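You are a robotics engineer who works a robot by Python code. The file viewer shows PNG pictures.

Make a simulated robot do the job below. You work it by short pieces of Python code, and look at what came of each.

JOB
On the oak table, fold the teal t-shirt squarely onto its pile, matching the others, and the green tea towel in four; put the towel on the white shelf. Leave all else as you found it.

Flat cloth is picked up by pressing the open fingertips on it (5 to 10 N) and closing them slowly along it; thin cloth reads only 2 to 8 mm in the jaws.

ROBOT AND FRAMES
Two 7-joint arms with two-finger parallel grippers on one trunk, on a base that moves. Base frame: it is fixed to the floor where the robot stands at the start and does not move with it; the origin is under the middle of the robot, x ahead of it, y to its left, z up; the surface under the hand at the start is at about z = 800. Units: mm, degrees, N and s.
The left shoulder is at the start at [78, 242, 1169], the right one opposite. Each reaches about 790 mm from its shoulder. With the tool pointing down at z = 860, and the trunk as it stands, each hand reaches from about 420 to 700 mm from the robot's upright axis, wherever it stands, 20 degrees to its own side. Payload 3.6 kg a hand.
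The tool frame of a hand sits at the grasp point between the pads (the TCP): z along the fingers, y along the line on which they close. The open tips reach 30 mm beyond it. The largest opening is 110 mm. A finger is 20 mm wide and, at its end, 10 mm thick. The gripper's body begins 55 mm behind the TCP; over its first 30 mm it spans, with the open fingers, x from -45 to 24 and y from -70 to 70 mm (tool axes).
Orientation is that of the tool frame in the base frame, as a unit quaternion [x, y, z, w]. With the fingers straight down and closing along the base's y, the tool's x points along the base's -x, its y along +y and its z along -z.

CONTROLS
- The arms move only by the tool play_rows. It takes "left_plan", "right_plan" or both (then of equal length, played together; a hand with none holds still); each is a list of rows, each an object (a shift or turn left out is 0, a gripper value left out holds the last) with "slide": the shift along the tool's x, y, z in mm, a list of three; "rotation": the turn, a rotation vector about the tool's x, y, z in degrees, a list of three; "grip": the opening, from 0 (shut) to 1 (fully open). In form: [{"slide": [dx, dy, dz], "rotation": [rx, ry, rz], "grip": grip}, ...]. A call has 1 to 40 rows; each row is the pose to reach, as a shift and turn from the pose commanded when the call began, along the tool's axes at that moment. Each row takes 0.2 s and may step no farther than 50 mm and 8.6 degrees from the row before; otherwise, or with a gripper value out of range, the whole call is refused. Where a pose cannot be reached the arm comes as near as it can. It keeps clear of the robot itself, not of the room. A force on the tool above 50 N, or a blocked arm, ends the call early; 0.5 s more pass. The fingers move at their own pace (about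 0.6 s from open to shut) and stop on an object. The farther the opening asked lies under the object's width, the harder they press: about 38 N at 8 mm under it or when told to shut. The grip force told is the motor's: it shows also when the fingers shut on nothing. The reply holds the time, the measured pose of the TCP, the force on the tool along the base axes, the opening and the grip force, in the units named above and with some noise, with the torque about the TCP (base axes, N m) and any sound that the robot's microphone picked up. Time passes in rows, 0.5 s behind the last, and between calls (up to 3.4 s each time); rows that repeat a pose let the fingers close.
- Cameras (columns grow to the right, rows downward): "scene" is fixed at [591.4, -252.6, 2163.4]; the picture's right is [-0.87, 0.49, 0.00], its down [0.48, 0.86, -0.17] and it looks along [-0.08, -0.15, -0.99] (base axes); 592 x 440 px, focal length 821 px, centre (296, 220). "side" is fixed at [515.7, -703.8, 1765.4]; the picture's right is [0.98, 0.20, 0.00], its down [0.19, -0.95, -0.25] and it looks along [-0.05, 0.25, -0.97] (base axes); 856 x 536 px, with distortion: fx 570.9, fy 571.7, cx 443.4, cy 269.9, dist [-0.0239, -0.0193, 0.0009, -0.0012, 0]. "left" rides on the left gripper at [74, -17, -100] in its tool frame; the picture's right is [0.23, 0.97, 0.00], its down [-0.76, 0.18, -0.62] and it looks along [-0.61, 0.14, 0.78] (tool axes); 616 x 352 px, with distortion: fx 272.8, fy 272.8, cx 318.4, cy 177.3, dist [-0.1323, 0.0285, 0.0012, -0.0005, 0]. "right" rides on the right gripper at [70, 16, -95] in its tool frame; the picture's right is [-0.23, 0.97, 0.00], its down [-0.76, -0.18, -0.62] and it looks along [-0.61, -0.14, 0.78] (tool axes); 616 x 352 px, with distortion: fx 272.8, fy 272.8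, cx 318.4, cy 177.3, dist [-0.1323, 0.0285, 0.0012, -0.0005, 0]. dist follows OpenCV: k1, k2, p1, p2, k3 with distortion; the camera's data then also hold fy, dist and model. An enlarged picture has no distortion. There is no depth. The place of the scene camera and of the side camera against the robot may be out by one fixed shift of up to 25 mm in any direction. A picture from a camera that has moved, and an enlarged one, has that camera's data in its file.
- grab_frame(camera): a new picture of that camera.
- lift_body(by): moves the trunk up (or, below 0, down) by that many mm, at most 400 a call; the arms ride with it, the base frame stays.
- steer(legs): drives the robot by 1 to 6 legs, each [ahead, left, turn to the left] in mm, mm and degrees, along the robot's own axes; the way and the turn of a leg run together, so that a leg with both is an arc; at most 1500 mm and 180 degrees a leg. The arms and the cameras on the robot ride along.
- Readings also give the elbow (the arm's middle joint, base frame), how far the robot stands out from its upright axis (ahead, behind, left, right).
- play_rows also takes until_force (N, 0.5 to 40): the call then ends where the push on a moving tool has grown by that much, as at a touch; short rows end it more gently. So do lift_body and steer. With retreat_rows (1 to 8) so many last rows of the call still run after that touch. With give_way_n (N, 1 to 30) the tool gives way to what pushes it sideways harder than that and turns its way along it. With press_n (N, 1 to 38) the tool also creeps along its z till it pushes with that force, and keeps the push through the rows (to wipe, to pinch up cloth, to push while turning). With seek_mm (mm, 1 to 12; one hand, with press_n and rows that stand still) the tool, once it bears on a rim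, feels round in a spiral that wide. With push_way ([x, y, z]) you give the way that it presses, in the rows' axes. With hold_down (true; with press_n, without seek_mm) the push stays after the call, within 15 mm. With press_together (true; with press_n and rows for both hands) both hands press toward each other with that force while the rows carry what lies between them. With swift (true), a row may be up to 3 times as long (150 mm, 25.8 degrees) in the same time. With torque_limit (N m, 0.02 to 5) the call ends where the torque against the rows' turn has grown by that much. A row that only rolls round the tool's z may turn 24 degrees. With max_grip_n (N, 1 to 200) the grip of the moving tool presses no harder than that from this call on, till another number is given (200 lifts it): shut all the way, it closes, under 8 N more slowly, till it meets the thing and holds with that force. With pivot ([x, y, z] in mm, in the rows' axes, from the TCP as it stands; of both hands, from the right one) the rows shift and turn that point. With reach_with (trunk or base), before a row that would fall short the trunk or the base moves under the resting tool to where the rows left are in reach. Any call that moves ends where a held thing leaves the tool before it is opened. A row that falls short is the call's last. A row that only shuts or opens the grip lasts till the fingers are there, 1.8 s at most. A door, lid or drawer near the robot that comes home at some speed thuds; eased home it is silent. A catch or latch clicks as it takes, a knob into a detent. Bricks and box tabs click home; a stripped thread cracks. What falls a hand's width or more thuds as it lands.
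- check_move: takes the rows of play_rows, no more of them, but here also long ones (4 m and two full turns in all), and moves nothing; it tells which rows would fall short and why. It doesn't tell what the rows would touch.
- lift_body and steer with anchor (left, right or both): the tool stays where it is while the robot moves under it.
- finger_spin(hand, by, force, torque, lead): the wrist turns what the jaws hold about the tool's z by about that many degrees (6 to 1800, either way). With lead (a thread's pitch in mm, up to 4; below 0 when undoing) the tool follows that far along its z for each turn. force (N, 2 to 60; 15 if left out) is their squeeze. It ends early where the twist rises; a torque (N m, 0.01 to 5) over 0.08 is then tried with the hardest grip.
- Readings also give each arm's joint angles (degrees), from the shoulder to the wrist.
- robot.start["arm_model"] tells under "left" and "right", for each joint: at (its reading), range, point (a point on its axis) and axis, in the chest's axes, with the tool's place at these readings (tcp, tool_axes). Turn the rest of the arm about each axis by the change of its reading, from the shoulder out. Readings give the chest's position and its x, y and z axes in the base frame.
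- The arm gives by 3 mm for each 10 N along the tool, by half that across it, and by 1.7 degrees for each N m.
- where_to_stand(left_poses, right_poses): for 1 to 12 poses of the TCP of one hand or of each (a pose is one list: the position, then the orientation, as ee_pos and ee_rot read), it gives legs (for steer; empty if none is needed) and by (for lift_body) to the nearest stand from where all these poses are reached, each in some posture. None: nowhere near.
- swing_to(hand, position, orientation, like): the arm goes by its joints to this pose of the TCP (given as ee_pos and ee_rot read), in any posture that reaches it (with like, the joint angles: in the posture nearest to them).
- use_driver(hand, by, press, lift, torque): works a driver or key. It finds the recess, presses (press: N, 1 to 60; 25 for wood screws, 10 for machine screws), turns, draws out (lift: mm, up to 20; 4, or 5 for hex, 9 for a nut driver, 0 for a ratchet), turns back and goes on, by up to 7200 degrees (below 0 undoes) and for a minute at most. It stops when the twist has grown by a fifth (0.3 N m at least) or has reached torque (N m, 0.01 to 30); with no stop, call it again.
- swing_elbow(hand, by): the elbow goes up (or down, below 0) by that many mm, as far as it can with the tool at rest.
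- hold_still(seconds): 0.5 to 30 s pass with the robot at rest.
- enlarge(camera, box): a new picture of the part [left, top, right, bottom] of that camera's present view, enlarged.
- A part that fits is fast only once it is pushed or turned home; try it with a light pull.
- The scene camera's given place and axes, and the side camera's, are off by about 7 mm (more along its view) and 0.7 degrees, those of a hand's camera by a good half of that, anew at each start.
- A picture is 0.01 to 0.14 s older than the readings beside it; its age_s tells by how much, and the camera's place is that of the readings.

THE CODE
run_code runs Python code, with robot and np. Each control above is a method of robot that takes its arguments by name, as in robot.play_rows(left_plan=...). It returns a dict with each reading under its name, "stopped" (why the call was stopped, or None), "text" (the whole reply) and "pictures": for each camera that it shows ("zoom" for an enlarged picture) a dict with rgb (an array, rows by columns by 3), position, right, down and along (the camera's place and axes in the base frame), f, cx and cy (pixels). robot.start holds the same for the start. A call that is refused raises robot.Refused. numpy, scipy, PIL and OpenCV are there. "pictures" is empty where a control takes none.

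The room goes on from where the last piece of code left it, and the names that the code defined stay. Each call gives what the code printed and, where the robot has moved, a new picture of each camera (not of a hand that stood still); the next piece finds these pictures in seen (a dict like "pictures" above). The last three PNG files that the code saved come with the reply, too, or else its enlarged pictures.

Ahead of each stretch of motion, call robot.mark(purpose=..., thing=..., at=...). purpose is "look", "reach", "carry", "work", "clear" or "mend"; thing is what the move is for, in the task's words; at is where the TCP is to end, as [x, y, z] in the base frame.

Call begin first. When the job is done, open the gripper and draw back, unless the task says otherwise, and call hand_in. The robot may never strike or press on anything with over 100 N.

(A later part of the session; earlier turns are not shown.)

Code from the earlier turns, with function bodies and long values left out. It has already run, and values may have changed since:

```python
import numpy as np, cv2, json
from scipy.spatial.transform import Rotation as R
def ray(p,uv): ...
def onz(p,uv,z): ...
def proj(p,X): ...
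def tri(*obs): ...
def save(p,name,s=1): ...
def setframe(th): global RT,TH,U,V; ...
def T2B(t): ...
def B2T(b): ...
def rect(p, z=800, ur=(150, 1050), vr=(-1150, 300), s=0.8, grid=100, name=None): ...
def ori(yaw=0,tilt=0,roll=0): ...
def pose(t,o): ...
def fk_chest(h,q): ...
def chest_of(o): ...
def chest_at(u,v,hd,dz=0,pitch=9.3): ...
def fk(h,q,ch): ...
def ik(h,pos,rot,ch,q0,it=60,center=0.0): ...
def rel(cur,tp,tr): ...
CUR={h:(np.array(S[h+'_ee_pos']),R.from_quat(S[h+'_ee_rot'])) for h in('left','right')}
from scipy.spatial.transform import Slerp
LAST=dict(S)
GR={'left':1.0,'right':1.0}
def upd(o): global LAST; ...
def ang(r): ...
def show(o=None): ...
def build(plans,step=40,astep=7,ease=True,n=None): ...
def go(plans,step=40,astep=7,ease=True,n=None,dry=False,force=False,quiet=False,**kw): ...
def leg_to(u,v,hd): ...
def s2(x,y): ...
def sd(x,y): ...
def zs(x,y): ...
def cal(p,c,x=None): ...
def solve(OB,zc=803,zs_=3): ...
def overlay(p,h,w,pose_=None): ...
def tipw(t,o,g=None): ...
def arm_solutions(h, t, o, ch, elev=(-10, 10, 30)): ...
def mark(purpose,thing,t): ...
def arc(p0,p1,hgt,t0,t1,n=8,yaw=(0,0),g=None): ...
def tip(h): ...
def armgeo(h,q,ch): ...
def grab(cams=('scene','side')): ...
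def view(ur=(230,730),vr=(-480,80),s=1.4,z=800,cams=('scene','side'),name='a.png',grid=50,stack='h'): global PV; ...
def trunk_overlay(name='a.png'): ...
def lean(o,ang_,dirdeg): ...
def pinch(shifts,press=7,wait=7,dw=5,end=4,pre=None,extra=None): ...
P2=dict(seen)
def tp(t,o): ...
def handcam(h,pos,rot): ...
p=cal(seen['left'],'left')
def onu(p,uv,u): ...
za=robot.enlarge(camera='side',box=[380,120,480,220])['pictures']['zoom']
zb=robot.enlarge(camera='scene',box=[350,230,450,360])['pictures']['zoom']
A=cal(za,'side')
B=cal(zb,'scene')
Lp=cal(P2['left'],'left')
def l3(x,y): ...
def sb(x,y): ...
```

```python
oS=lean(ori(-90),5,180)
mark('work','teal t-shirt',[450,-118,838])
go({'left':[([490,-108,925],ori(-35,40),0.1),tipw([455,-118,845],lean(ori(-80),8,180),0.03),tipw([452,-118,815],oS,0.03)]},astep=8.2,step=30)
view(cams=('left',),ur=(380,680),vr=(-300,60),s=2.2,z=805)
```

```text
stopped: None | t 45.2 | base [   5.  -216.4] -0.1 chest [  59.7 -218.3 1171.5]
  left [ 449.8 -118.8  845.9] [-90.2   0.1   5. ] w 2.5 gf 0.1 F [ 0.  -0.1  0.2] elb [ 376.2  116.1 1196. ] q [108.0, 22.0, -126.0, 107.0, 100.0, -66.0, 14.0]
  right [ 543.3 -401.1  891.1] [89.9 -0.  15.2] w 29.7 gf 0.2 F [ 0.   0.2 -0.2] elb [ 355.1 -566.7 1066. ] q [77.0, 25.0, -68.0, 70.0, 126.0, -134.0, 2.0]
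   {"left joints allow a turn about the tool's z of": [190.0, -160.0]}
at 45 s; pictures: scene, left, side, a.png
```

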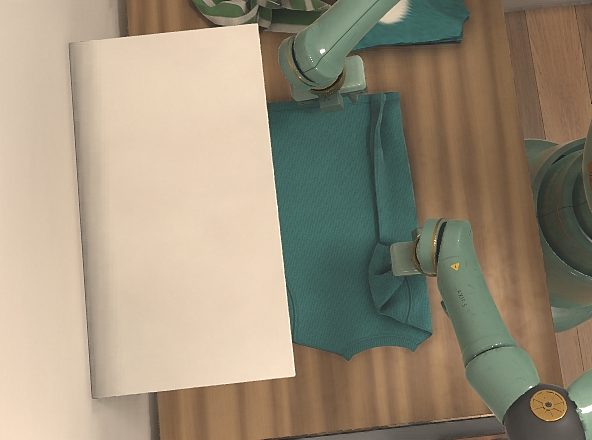

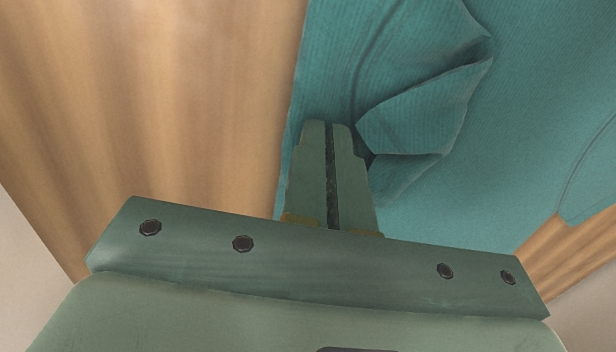

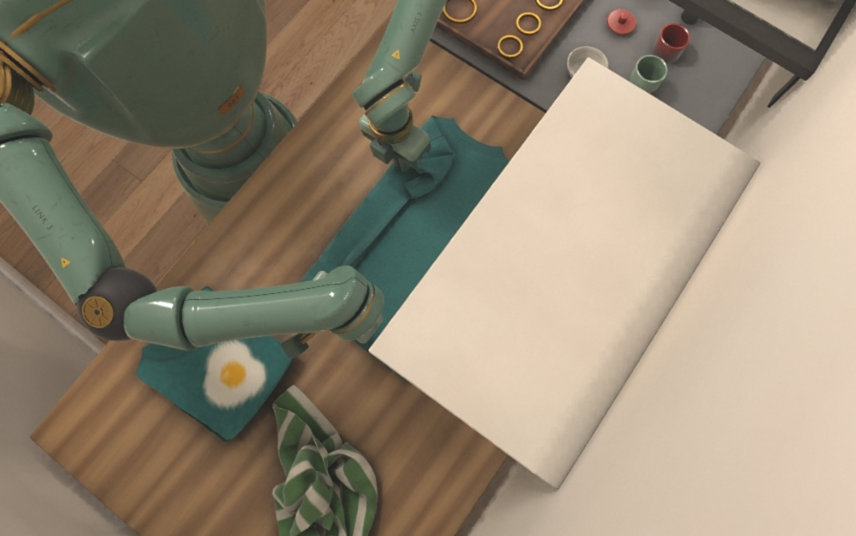

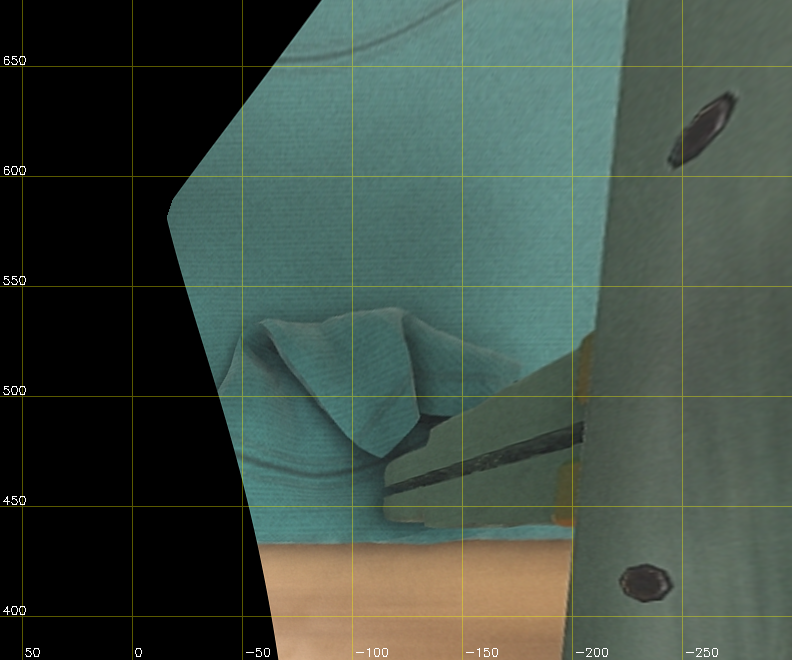

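```python
print(B2T(CUR['left'][1].apply([0,1,0])).round(2).tolist())
rows=[{'slide':[8,0,3]} for _ in range(5)]
ws=np.linspace(3,110,11)[1:]
for i,w in enumerate(ws):
    wn=(w+ws[min(i+1,len(ws)-1)])/2
    rows.append({'slide':[8,float((wn-3)/2),3],'grip':float(w/110)})
rows.append(rows[-1])
mark('work','teal t-shirt',[503,-110,840])
o=upd(robot.play_rows(left_plan=rows,press_n=4));GR['left']=1;show(o)
view(cams=('left','side'),ur=(380,680),vr=(-300,60),s=2,z=805)
```

```text
[1.0, -0.0, 0.09]
stopped: None | t 48.6 | base [   5.  -216.4] -0.1 chest [  59.5 -218.3 1171.5]
  left [ 503.5 -110.7  841.8] [-90.2   0.    4.5] w 110.0 gf 0.7 F [-0.9  0.3  3. ] elb [ 379.3  111.8 1181.1] q [105.0, 21.0, -123.0, 94.0, 107.0, -67.0, 2.0]
  right [ 543.2 -401.1  891.1] [89.9 -0.  15.2] w 29.7 gf 0.1 F [-0.2  0.4 -0.5] elb [ 355.1 -566.7 1066. ] q [77.0, 25.0, -68.0, 70.0, 126.0, -134.0, 2.0]
   {"left joints allow a turn about the tool's z of": [180.0, -180.0]}
at 49 s; pictures: scene, left, side, a.png
```

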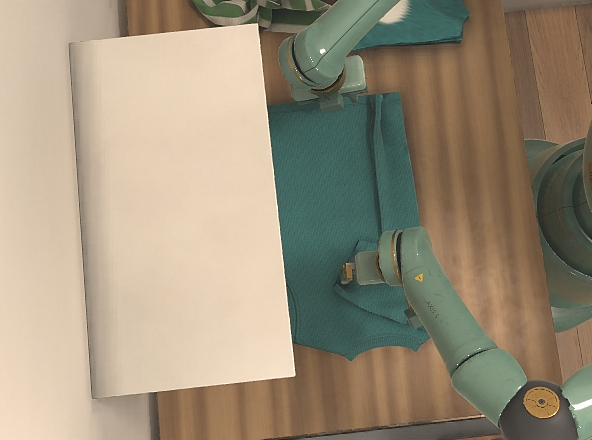

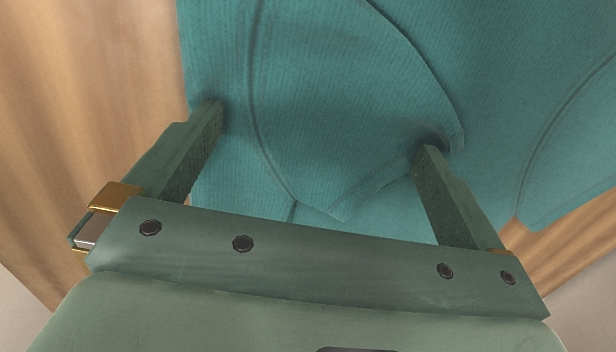

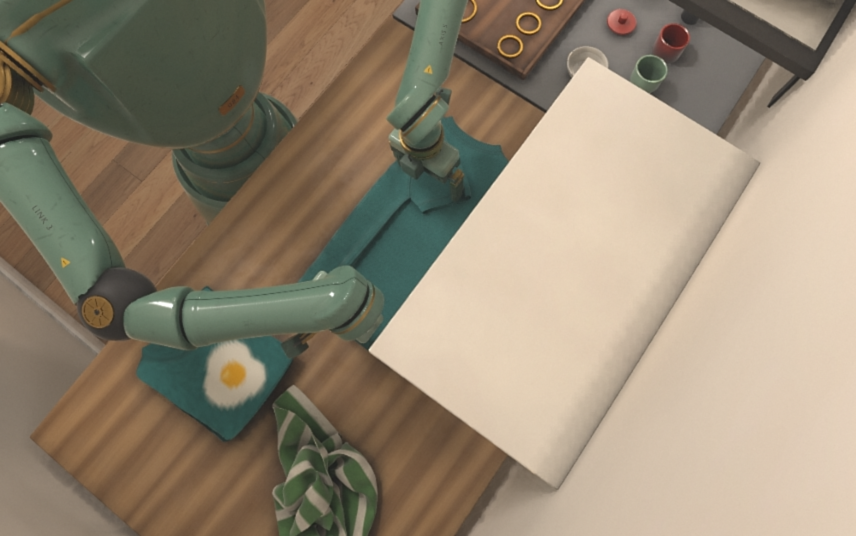

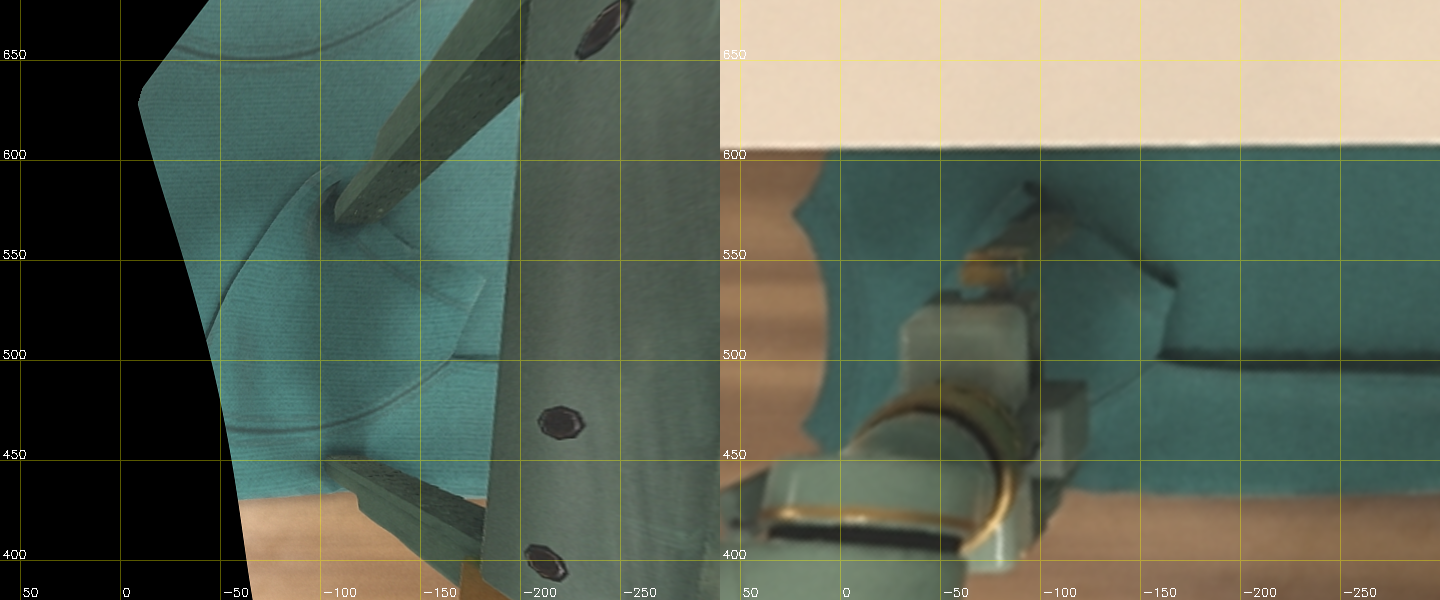

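```python
oS=lean(ori(90),5,180)
mark('work','teal t-shirt',[452,-398,840])
go({'left':[tipw([508,-110,828],lean(ori(-90),4,180),1),tipw([545,-108,835],ori(-105),0.5),tipw([575,-106,835],ori(-122),0.27)],
    'right':[tipw([500,-400,850],lean(ori(90),8,0),0.15),tipw([460,-398,832],ori(90),0.03),tipw([451,-398,814],oS,0.03)]},step=25,quiet=True)
rows=[{'slide':[0,0,3]} for _ in range(5)]
ws=np.linspace(3,72,8)[1:]
for i,w in enumerate(ws):
    wn=(w+ws[min(i+1,len(ws)-1)])/2
    rows.append({'slide':[0,-float((wn-3)/2),3],'grip':float(w/110)})
rows.append(rows[-1])
o=upd(robot.play_rows(right_plan=rows,press_n=4));GR['right']=72/110;show(o)
view(cams=('scene','left'),ur=(380,830),s=1.4,z=802)
```

```text
stopped: None | t 53.6 | base [   5.  -216.4] -0.1 chest [  59.4 -218.3 1171.5]
  left [ 575.3 -106.3  864.1] [-121.8   -0.2    0.5] w 29.5 gf 0.0 F [-0.1 -0.  -0.1] elb [ 385.    89.3 1154.9] q [99.0, 17.0, -112.0, 71.0, 120.0, -81.0, -46.0]
  right [ 484.1 -397.2  835.3] [90.2  0.  -4.8] w 71.5 gf 0.1 F [-0.9 -0.1  2.3] elb [ 291.  -626.7 1010.1] q [60.0, 37.0, -65.0, 103.0, 94.0, -114.0, 5.0]
   {"right joints allow a turn about the tool's z of": [160.0, -170.0]}
at 54 s; pictures: scene, right, left, side, a.png
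```

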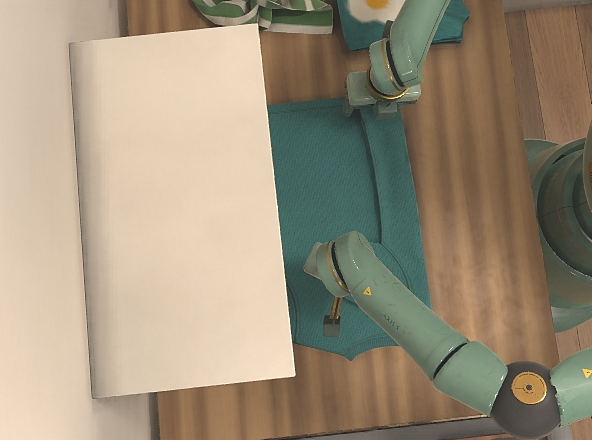

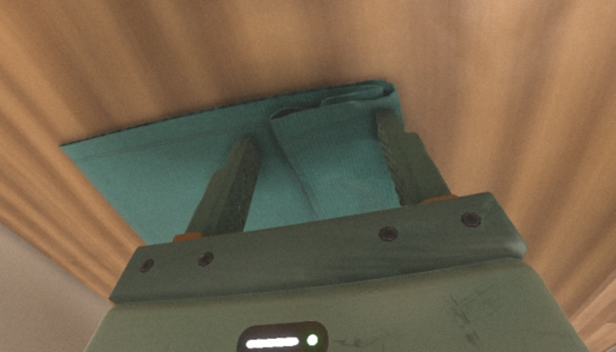

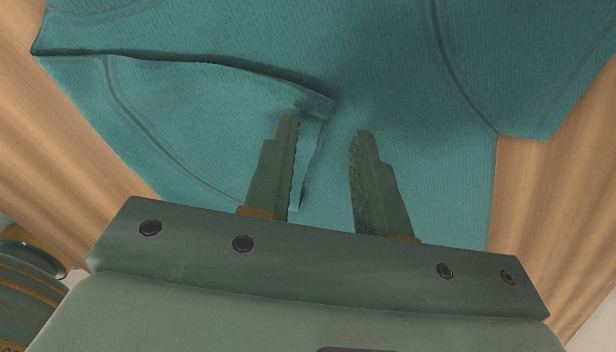

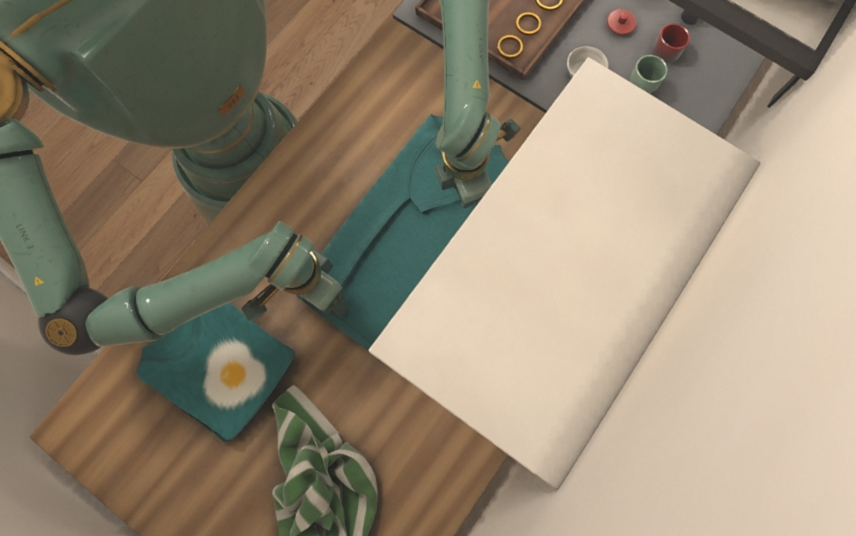

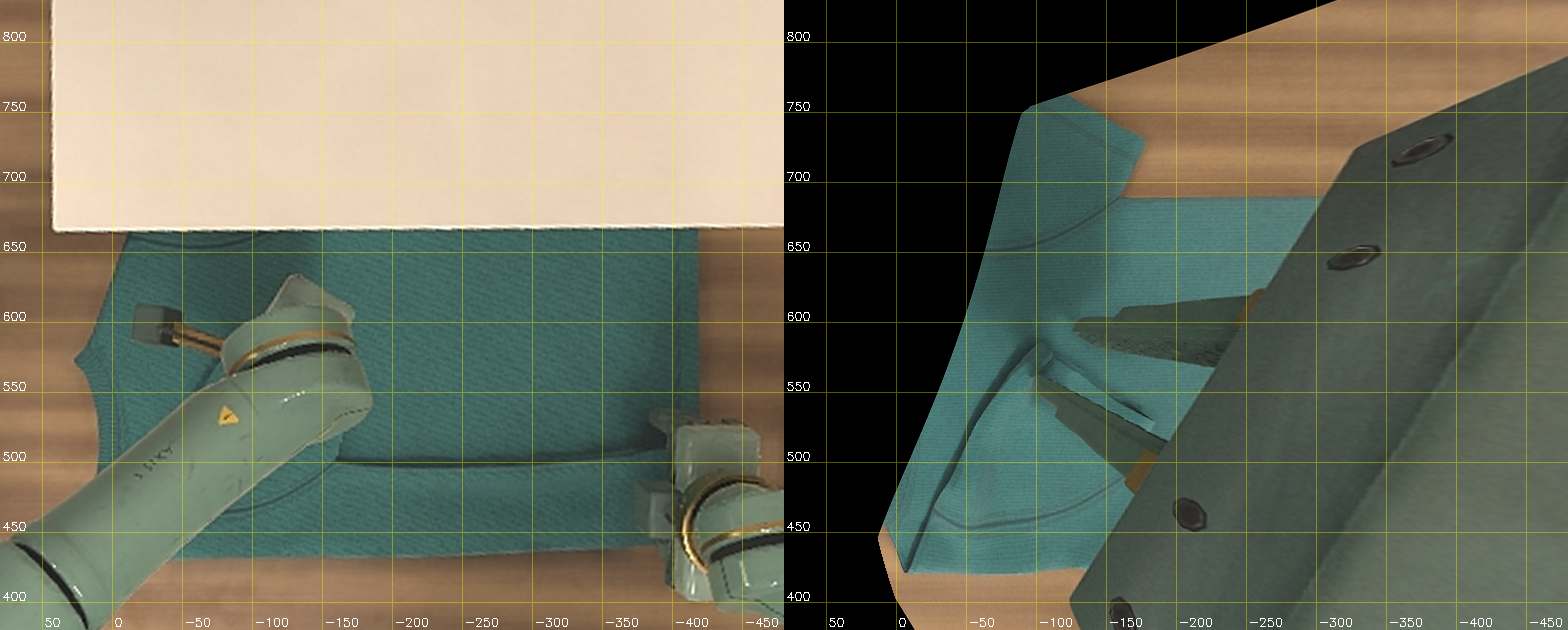

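```python
mark('reach','teal t-shirt',[590,-400,858])
go({'right':[tipw([488,-398,822],lean(ori(90),4,180),0.65),tipw([540,-400,830],ori(90),0.45),tipw([590,-400,828],ori(90),0.27)]},step=30,quiet=True)
o=upd(robot.steer(legs=[leg_to(66,-216,-9)],anchor='both'));show(o)
def boxdist(P,lo,hi): return np.linalg.norm(np.maximum(0,np.maximum(np.array(lo)-P,P-np.array(hi))),axis=-1)
def clearance(h,q,ch):
    p,Rm,pts,ax=fk(h,q,ch);w=p-Rm[:,2]*187;t=np.linspace(0,1,12)[:,None]
    S_=[(B2T(pts[3]+(w-pts[3])*t),np.r_[52,np.full(10,40),50]),(B2T(pts[1]+(pts[3]-pts[1])*t),np.full(12,55))]
    sy=-17 if h=='left' else 16
    tl=np.array([[80,sy,-105],[-55,0,-100],[15,62,-62],[15,-62,-62],[-35,62,-62],[-35,-62,-62],[0,0,-120]]);S_.append((B2T(p+tl@Rm.T),np.array([22,22,12,12,12,12,45])))
    P=np.vstack([s[0] for s in S_]);r=np.concatenate([s[1] for s in S_])
    return dict(shelf=(boxdist(P,[662,-426,1115],[920,38,1141])-r).min(),table=(boxdist(P,[234,-860,0],[900,140,800])-r).min(),wall=min((P[:,1]+865-r).min(),(912-P[:,0]-r).min())),B2T(pts[3])
def predict(rows,ch=None):
    ch=ch or chest_of(LAST)
    for k,rs in rows.items():
        h=k.split('_')[0];q=np.array(LAST[h+'_joint angles'],float);cp,cr=CUR[h];m={}
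        for i,r in enumerate(rs):
            q,e,a,pts=ik(h,cp+cr.apply(r.get('slide',[0,0,0])),cr*R.from_rotvec(np.radians(r.get('rotation',[0,0,0]))),ch,q,it=25)
            c,el=clearance(h,q,ch)
            for n,v in c.items():
                if n not in m or v<m[n][0]: m[n]=(round(float(v)),i+1)
        print(h,'min clearance (mm,row)',m,'end elbow',el,'q',np.round(q).tolist(),'err',round(e,1))
rows=go({'left':[tipw([640,-106,826],ori(-122)),tipw([735,-106,820],ori(-122))],'right':[tipw([630,-400,824],ori(90)),tipw([668,-400,816],ori(90))]},dry=True);predict(rows)
```

```text
stopped: None | t 57.5 | base [  61.1 -213.2] -8.5 chest [ 120.3 -226.7 1171.7]
  left [ 575.2 -104.6  864.3] [-121.7   -0.3    0.6] w 29.5 gf 0.0 F [ 0.1 -0.1  0.1] elb [ 463.5  131.8 1182.1] q [105.0, 36.0, -119.0, 101.0, 110.0, -75.0, -29.0]
  right [ 590.7 -399.3  857.3] [89.8 -0.1 -0.1] w 29.8 gf 0.0 F [-0.1 -0.  -0.3] elb [ 362.3 -577.7 1030.9] q [70.0, 18.0, -66.0, 77.0, 100.0, -118.0, -7.0]
check: 6 rows; every row is in reach
left min clearance (mm,row) {'shelf': (10, 6), 'table': (100, 5), 'wall': (105, 6)} end elbow [ 485.9   15.5 1123.6] q [93.0, 15.0, -110.0, 39.0, 128.0, -85.0, -65.0] err 0.0
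right min clearance (mm,row) {'shelf': (28, 4), 'table': (96, 6), 'wall': (170, 6)} end elbow [ 395.9 -495.8 1061.7] q [77.0, 2.0, -63.0, 39.0, 90.0, -107.0, -32.0] err 0.2
at 58 s; pictures: scene, right, side
```

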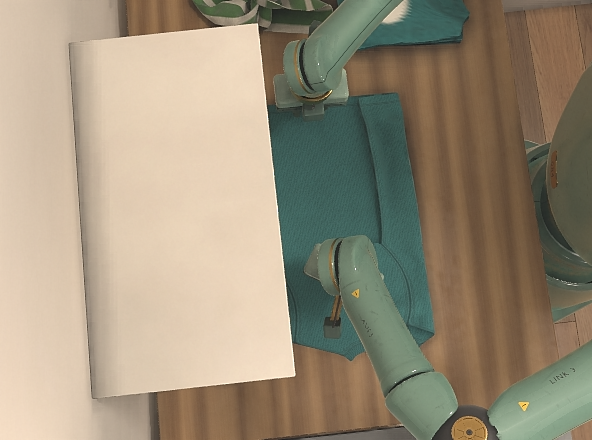

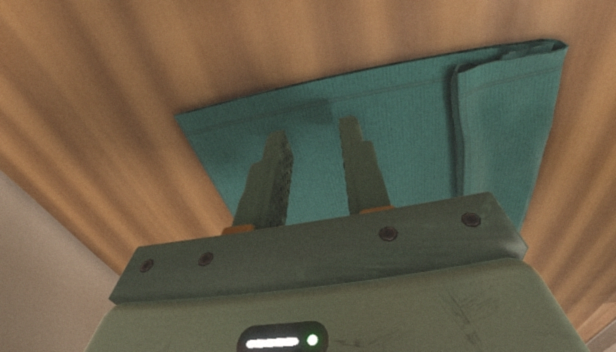

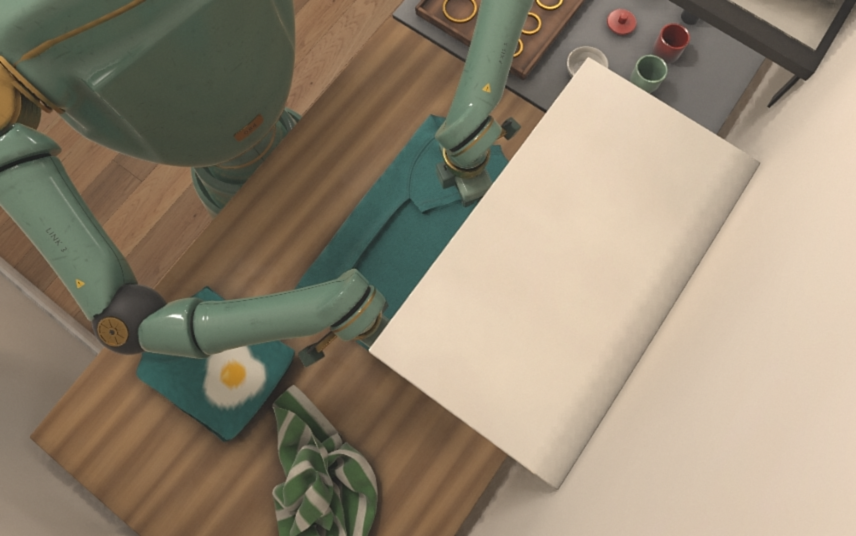

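```python
print(B2T(onz(cal(seen['right'],'right'),[(176,116)],800)))
mark('reach','teal t-shirt',[745,-106,848])
o=upd(robot.swing_elbow(hand='left',by=-80));show(o)
pl={'left':[tipw([650,-106,826],ori(-122)),tipw([742,-106,817],ori(-122))],'right':[tipw([630,-400,822],ori(90)),tipw([664,-400,813],ori(90))]}
rows=go(pl,dry=True);predict(rows)
go(pl,step=30)
view(cams=('left','right'),ur=(560,830),s=1.4,z=801)
```

```text
[[ 679.2 -421.5  800. ]]
stopped: None | t 58.6 | base [  61.1 -213.2] -8.5 chest [ 119.7 -226.4 1172.3]
  left [ 574.9 -103.7  864.2] [-121.7   -0.3    0.5] w 29.5 gf 0.1 F [0.2 0.3 0. ] elb [ 447.9  152.3 1108.9] q [86.0, 41.0, -93.0, 101.0, 106.0, -96.0, -23.0]
  right [ 590.4 -399.3  857.6] [89.8 -0.1 -0.2] w 29.8 gf 0.1 F [ 0.1 -0.2 -0.4] elb [ 361.8 -576.8 1032.1] q [70.0, 18.0, -66.0, 77.0, 100.0, -118.0, -7.0]
check: 6 rows; every row is in reach
left min clearance (mm,row) {'shelf': (21, 6), 'table': (97, 6), 'wall': (98, 6)} end elbow [ 479.7    1.9 1095.3] q [85.0, 12.0, -85.0, 32.0, 109.0, -95.0, -65.0] err 0.1
right min clearance (mm,row) {'shelf': (31, 4), 'table': (93, 6), 'wall': (174, 6)} end elbow [ 393.3 -499.8 1058.2] q [76.0, 2.0, -63.0, 41.0, 90.0, -107.0, -31.0] err 0.2
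stopped: None | t 60.3 | base [  61.  -213.2] -8.5 chest [ 119.9 -226.6 1172.2]
  left [ 741.9 -106.7  847.9] [-122.     0.3    0. ] w 29.5 gf 0.0 F [ 0.1 -0.1  0.2] elb [ 480.     3.4 1094.9] q [85.0, 13.0, -84.0, 32.0, 109.0, -96.0, -65.0]
  right [ 664.6 -399.9  842.9] [90.2  0.2  0.1] w 29.8 gf 0.1 F [-0.1  0.2  0.1] elb [ 393.4 -500.2 1058. ] q [76.0, 2.0, -63.0, 41.0, 90.0, -107.0, -31.0]
   {"left joints allow a turn about the tool's z of": [110.0, -240.0], "right joints allow a turn about the tool's z of": [200.0, -140.0]}
at 60 s; pictures: scene, right, left, side, a.png
```

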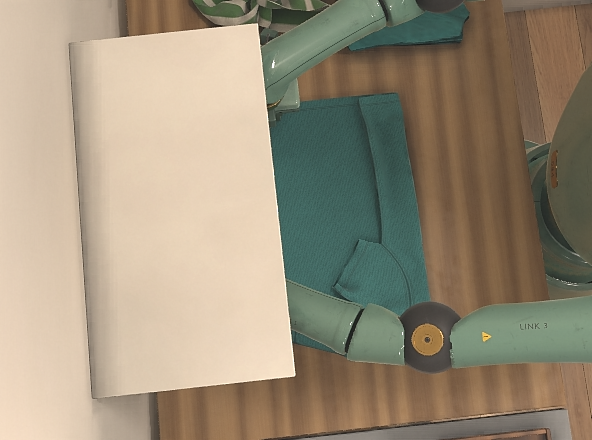

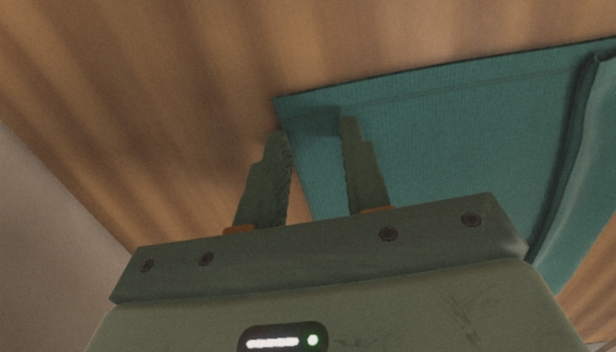

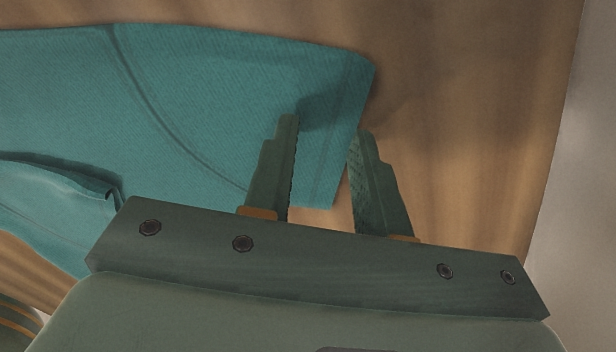

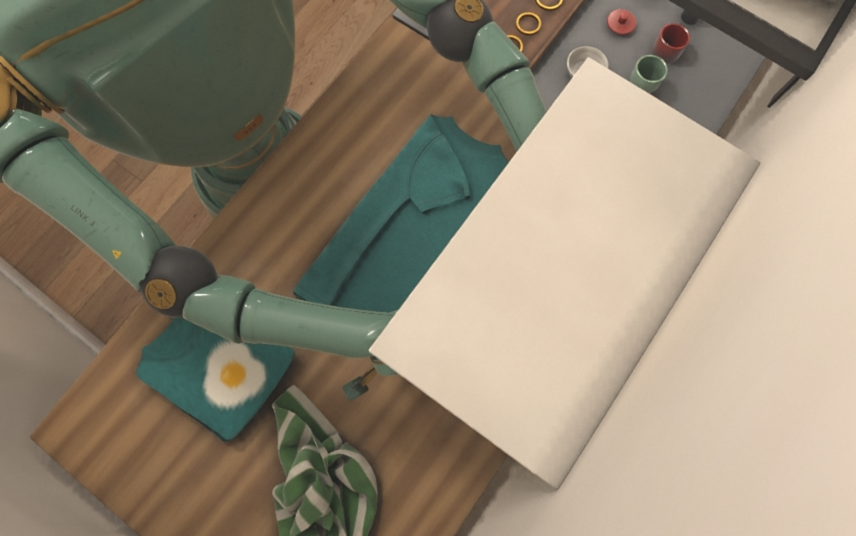

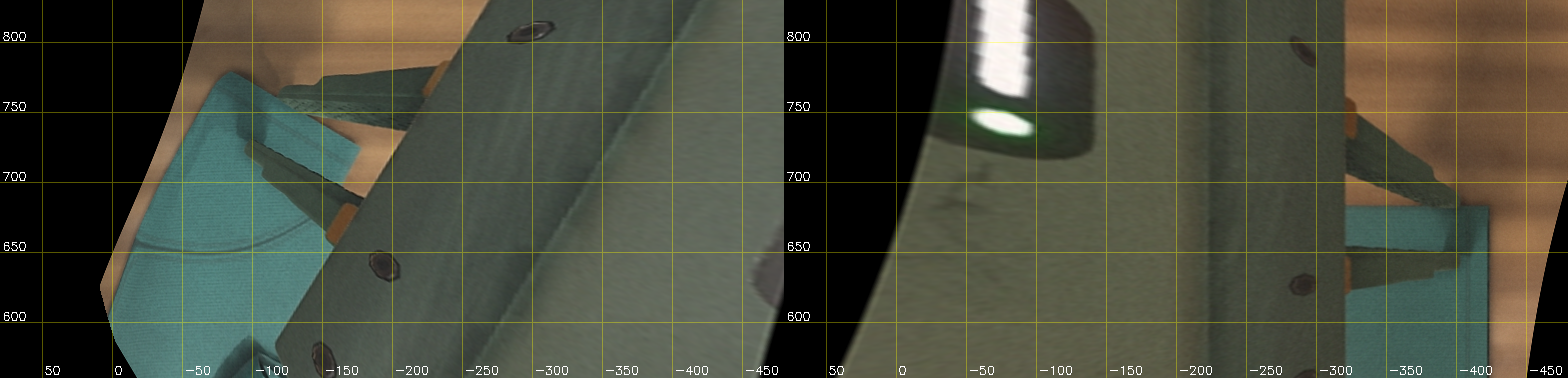

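```python
o=pinch({'left':[-10.3,6.1,0],'right':[-12,0,0]},pre={'left':[747,-93,813],'right':[659,-404,809]})
za=robot.enlarge(camera='left',box=[200,20,440,210]);zb=robot.enlarge(camera='right',box=[200,40,440,210])
def arc2(p0,p1,hgt,o0,o1,n=8,fs=None):
    out=[];p0=np.array(p0,float);p1=np.array(p1,float);sl=Slerp([0,1],R.from_quat([o0.as_quat(),o1.as_quat()]))
    for i in range(1,n+1):
        a=np.pi*i/n;f=(1-np.cos(a))/2;f=0.75*f+0.25*i/n
        p=p0+(p1-p0)*f;p[2]+=hgt*np.sin(a)
        out.append(tipw(p,sl(fs(i/n) if fs else i/n)))
    return out
pl={'left':arc2(tip('left'),[508,-88,830],80,CUR['left'][1],lean(ori(-60),42,208),fs=lambda t:t**0.8),'right':arc2(tip('right'),[583,-404,824],22,CUR['right'][1],lean(ori(90),40,180))}
rows=go(pl,step=22,dry=True);predict(rows)
```

```text
stopped: None | t 63.3 | base [  61.1 -213.2] -8.5 chest [ 119.2 -226.5 1172. ]
  left [737.5 -87.7 835.7] [-122.    -0.2    0.5] w 4.8 gf 11.8 F [ 1.9 -1.   7. ] elb [ 477.2   27.4 1087.1] q [83.0, 17.0, -84.0, 38.0, 107.0, -94.0, -64.0]
  right [ 646.8 -403.5  828.7] [90.2  0.1 -0.3] w 4.5 gf 6.5 F [ 2.1 -0.   7. ] elb [ 382.2 -521.6 1040.2] q [72.0, 7.0, -64.0, 50.0, 90.0, -108.0, -27.0]
   {'left_mean force': [1.27, -1.62, 7.04], 'right_mean force': [1.97, -0.87, 7.11], "left joints allow a turn about the tool's z of": [110.0, -240.0], "right joints allow a turn about the tool's z of": [200.0, -140.0]}
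check: 16 rows; every row is in reach
left min clearance (mm,row) {'shelf': (-5, 4), 'table': (45, 16), 'wall': (106, 1)} end elbow [ 468.2   96.2 1100.7] q [88.0, 29.0, -118.0, 128.0, 85.0, -133.0, 105.0] err 0.1
right min clearance (mm,row) {'shelf': (48, 2), 'table': (43, 16), 'wall': (167, 16)} end elbow [ 278.6 -642.8  978.6] q [54.0, 33.0, -69.0, 111.0, 45.0, -91.0, -0.0] err 0.1
at 63 s; pictures: scene, right, left, side, 175_zoom.png, 176_zoom.png
```

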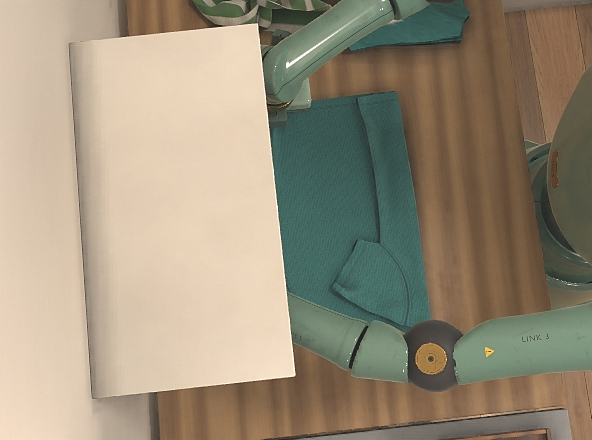

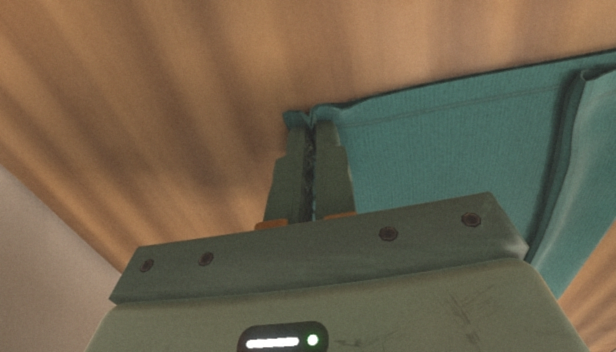

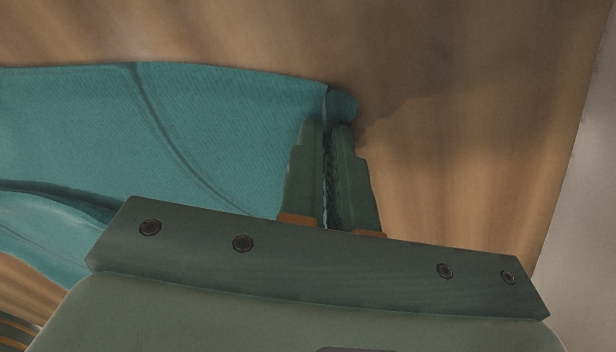

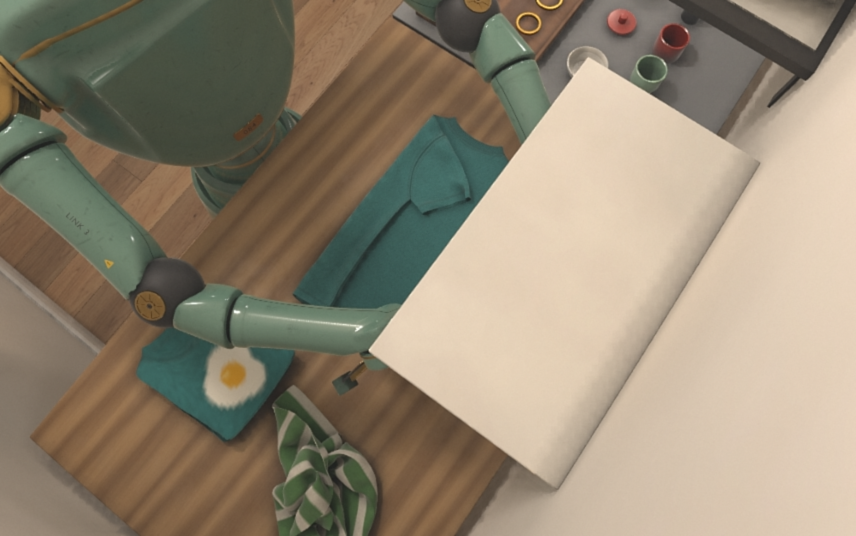

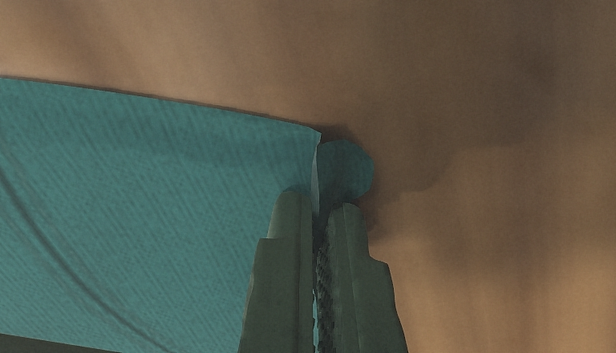

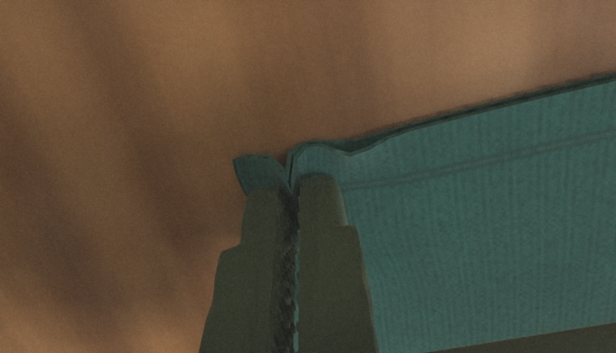

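```python
def lo(yaw,l): return lean(ori(yaw),l,yaw+270)
pl={'left':[tipw([729,-88,820],lo(-118,12)),tipw([706,-88,843],lo(-110,26)),tipw([665,-88,876],lo(-98,36)),tipw([615,-88,892],lo(-85,40)),tipw([560,-88,875],lo(-72,42)),tipw([512,-88,834],lo(-60,42))],
    'right':[tipw([645,-404,807],lean(ori(90),5,180)),tipw([640,-404,817],lean(ori(90),12,180)),tipw([629,-404,829],lean(ori(90),20,180)),tipw([613,-404,834],lean(ori(90),28,180)),tipw([597,-404,831],lean(ori(90),35,180)),tipw([585,-404,824],lean(ori(90),40,180))]}
rows=go(pl,step=22,dry=True);predict(rows)
```

```text
check: 16 rows; every row is in reach
left min clearance (mm,row) {'shelf': (31, 4), 'table': (49, 16), 'wall': (107, 1)} end elbow [ 438.1  119.7 1039.5] q [72.0, 34.0, -100.0, 127.0, 89.0, -152.0, 103.0] err 0.1
right min clearance (mm,row) {'shelf': (48, 2), 'table': (43, 16), 'wall': (168, 16)} end elbow [ 279.5 -642.1  978.8] q [54.0, 33.0, -69.0, 111.0, 45.0, -91.0, -1.0] err 0.0
at 63 s; pictures: scene, side
```

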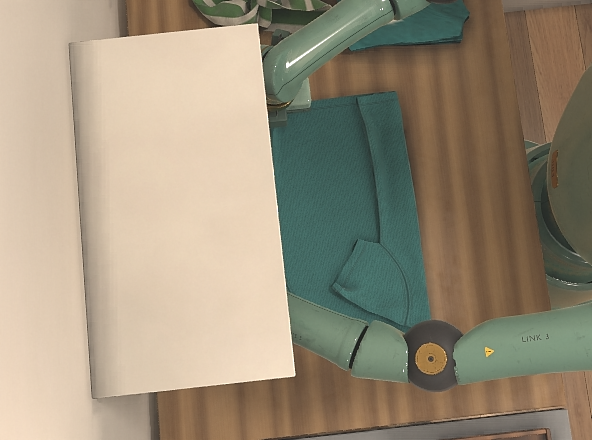

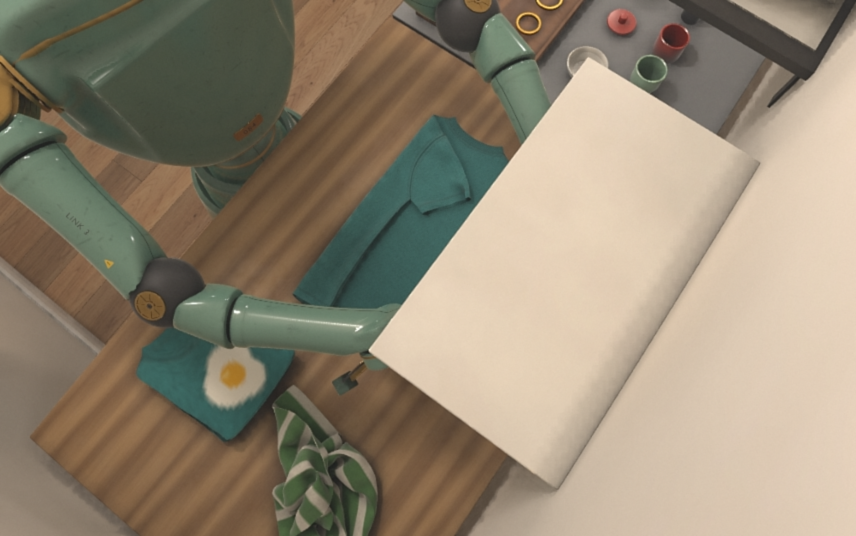

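```python
mark('work','teal t-shirt',[495,-98,856])
go(pl,step=22)
view(ur=(380,700),z=803)
```

```text
stopped: None | t 67.0 | base [  61.1 -213.2] -8.5 chest [ 120.6 -226.5 1170.5]
  left [494.2 -97.5 854.5] [-60.1  -0.1  41.8] w 4.3 gf 10.0 F [-0.   0.1 -0.7] elb [ 445.  117. 1048.] q [75.0, 33.0, -103.0, 127.0, 89.0, -149.0, 104.0]
  right [ 565.  -404.5  843.9] [ 89.7   0.  -39.4] w 4.2 gf 5.9 F [ 0.2 -0.5  0.3] elb [ 279.2 -641.7  976. ] q [54.0, 32.0, -69.0, 111.0, 46.0, -92.0, -0.0]
   {"left joints allow a turn about the tool's z of": [270.0, -70.0], "right joints allow a turn about the tool's z of": [180.0, -220.0]}
at 67 s; pictures: scene, right, left, side, a.png
```

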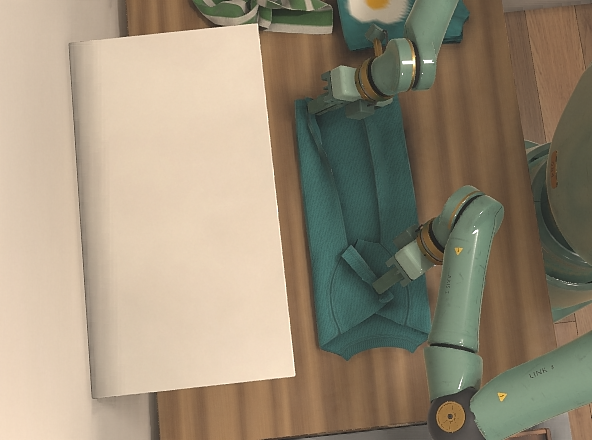

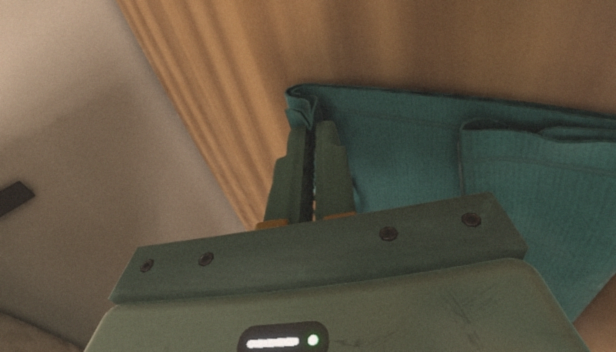

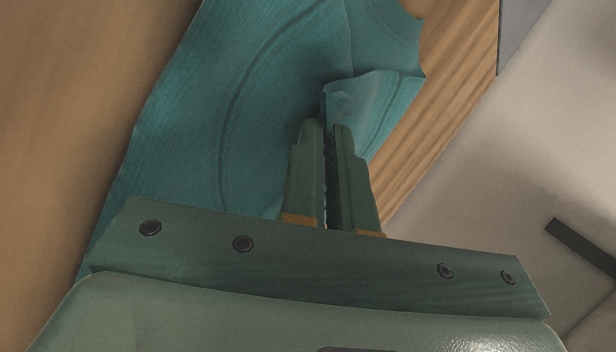

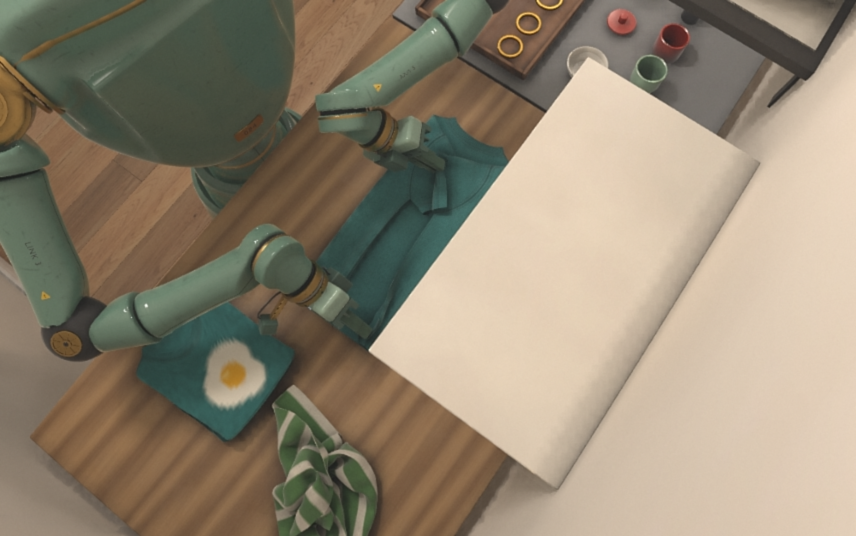

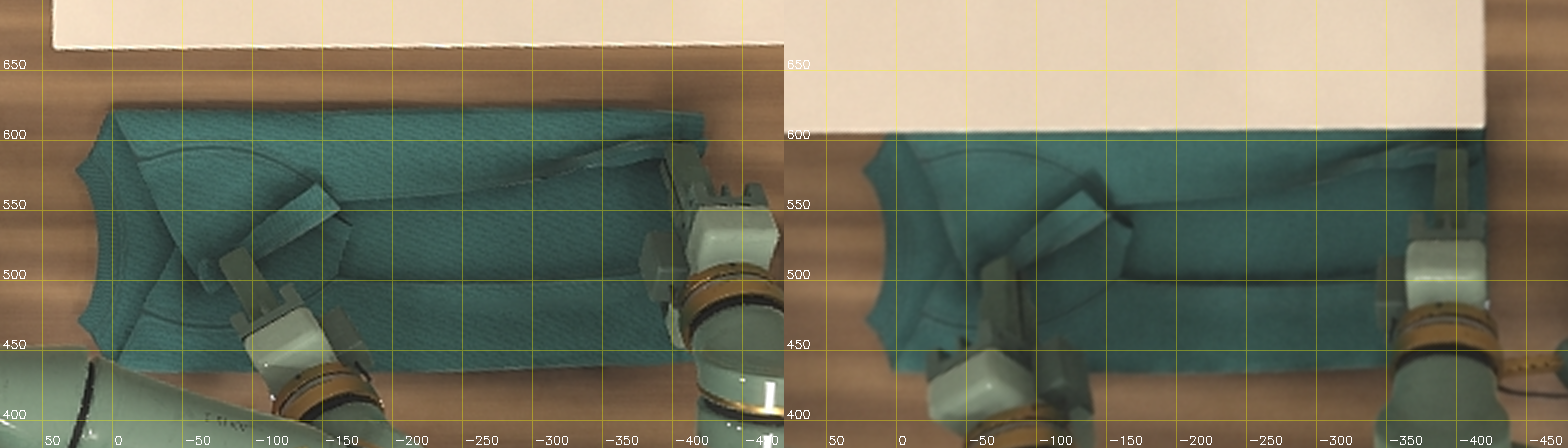

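```python
go({'left':[tipw([497,-89,829],lo(-58,43))],'right':[tipw([581,-404,820],lean(ori(90),42,180))]},step=10,quiet=True)
mark('clear','teal t-shirt',[500,-100,890])
go({'left':[tipw([496,-89,830],lo(-58,43),0.2),tipw([494,-90,831],lo(-58,43),0.21),tipw([474,-102,848],lo(-58,32),0.21),tipw([490,-100,868],lo(-58,10),0.1)],
    'right':[tipw([580,-404,822],lean(ori(90),42,180),0.2),tipw([578,-404,823],lean(ori(90),42,180),0.21),tipw([555,-404,840],lean(ori(90),30,180),0.21),tipw([565,-402,858],lean(ori(90),8,180),0.1)]},step=15,n=10)
view(ur=(380,700),z=803,cams=('scene','left','right'),s=1.2)
```

```text
stopped: None | t 70.5 | base [  61.1 -213.2] -8.5 chest [ 120.  -226.3 1172.4]
  left [ 486.2 -103.   897. ] [-58.2  -0.1  10.1] w 10.9 gf 0.0 F [0.1 0.  0. ] elb [ 436.1  166.6 1096.9] q [82.0, 44.0, -88.0, 127.0, 104.0, -116.0, 72.0]
  right [ 561.1 -402.2  887.7] [90.   0.1 -7.7] w 11.2 gf 0.0 F [-0.2  0.  -0.5] elb [ 342.3 -613.9 1030. ] q [69.0, 25.0, -66.0, 95.0, 98.0, -120.0, 3.0]
   {"left joints allow a turn about the tool's z of": [260.0, -100.0], "right joints allow a turn about the tool's z of": [170.0, -170.0]}
at 71 s; pictures: scene, right, left, side
```

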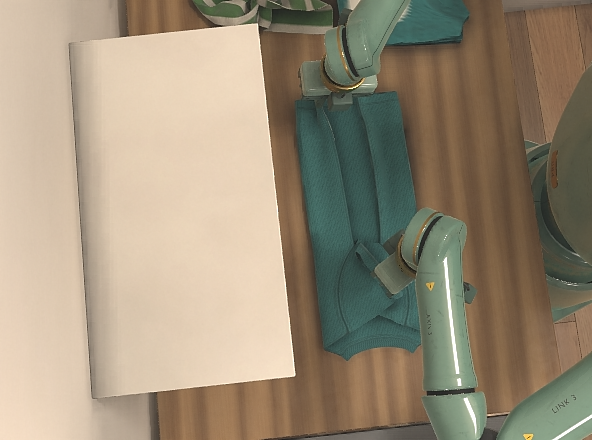

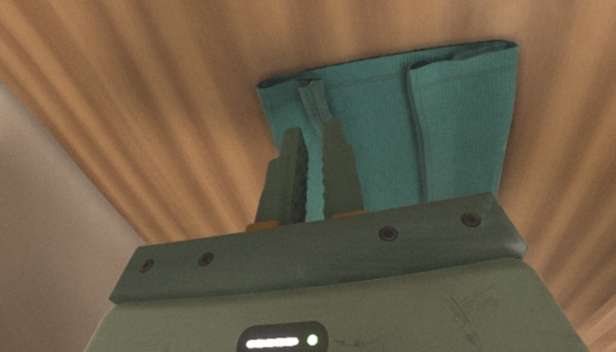

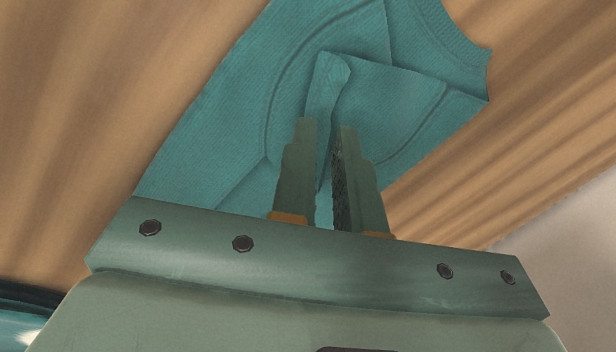

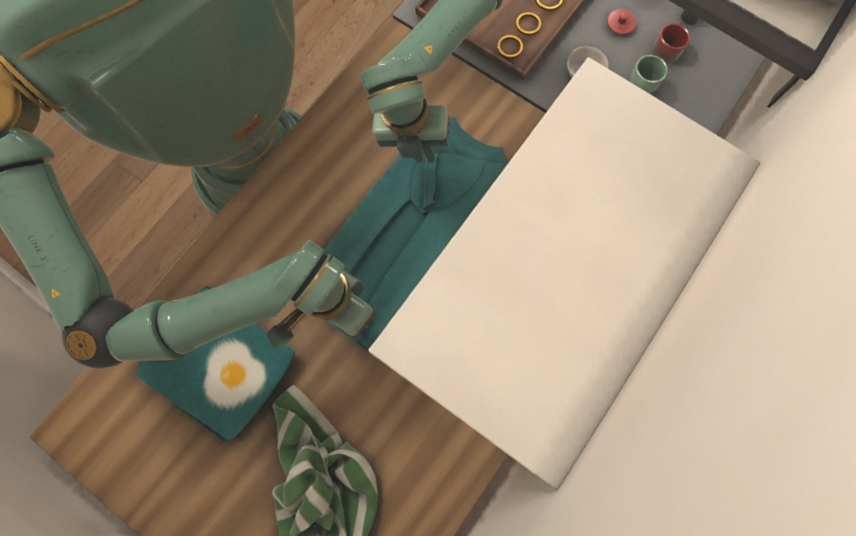

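```python
view(ur=(400,660),z=805,cams=('scene','side'),s=1.4)
view(ur=(400,660),z=808,cams=('left','right'),s=1.4,name='b.png')
```

```text
at 71 s; pictures: a.png, b.png
```

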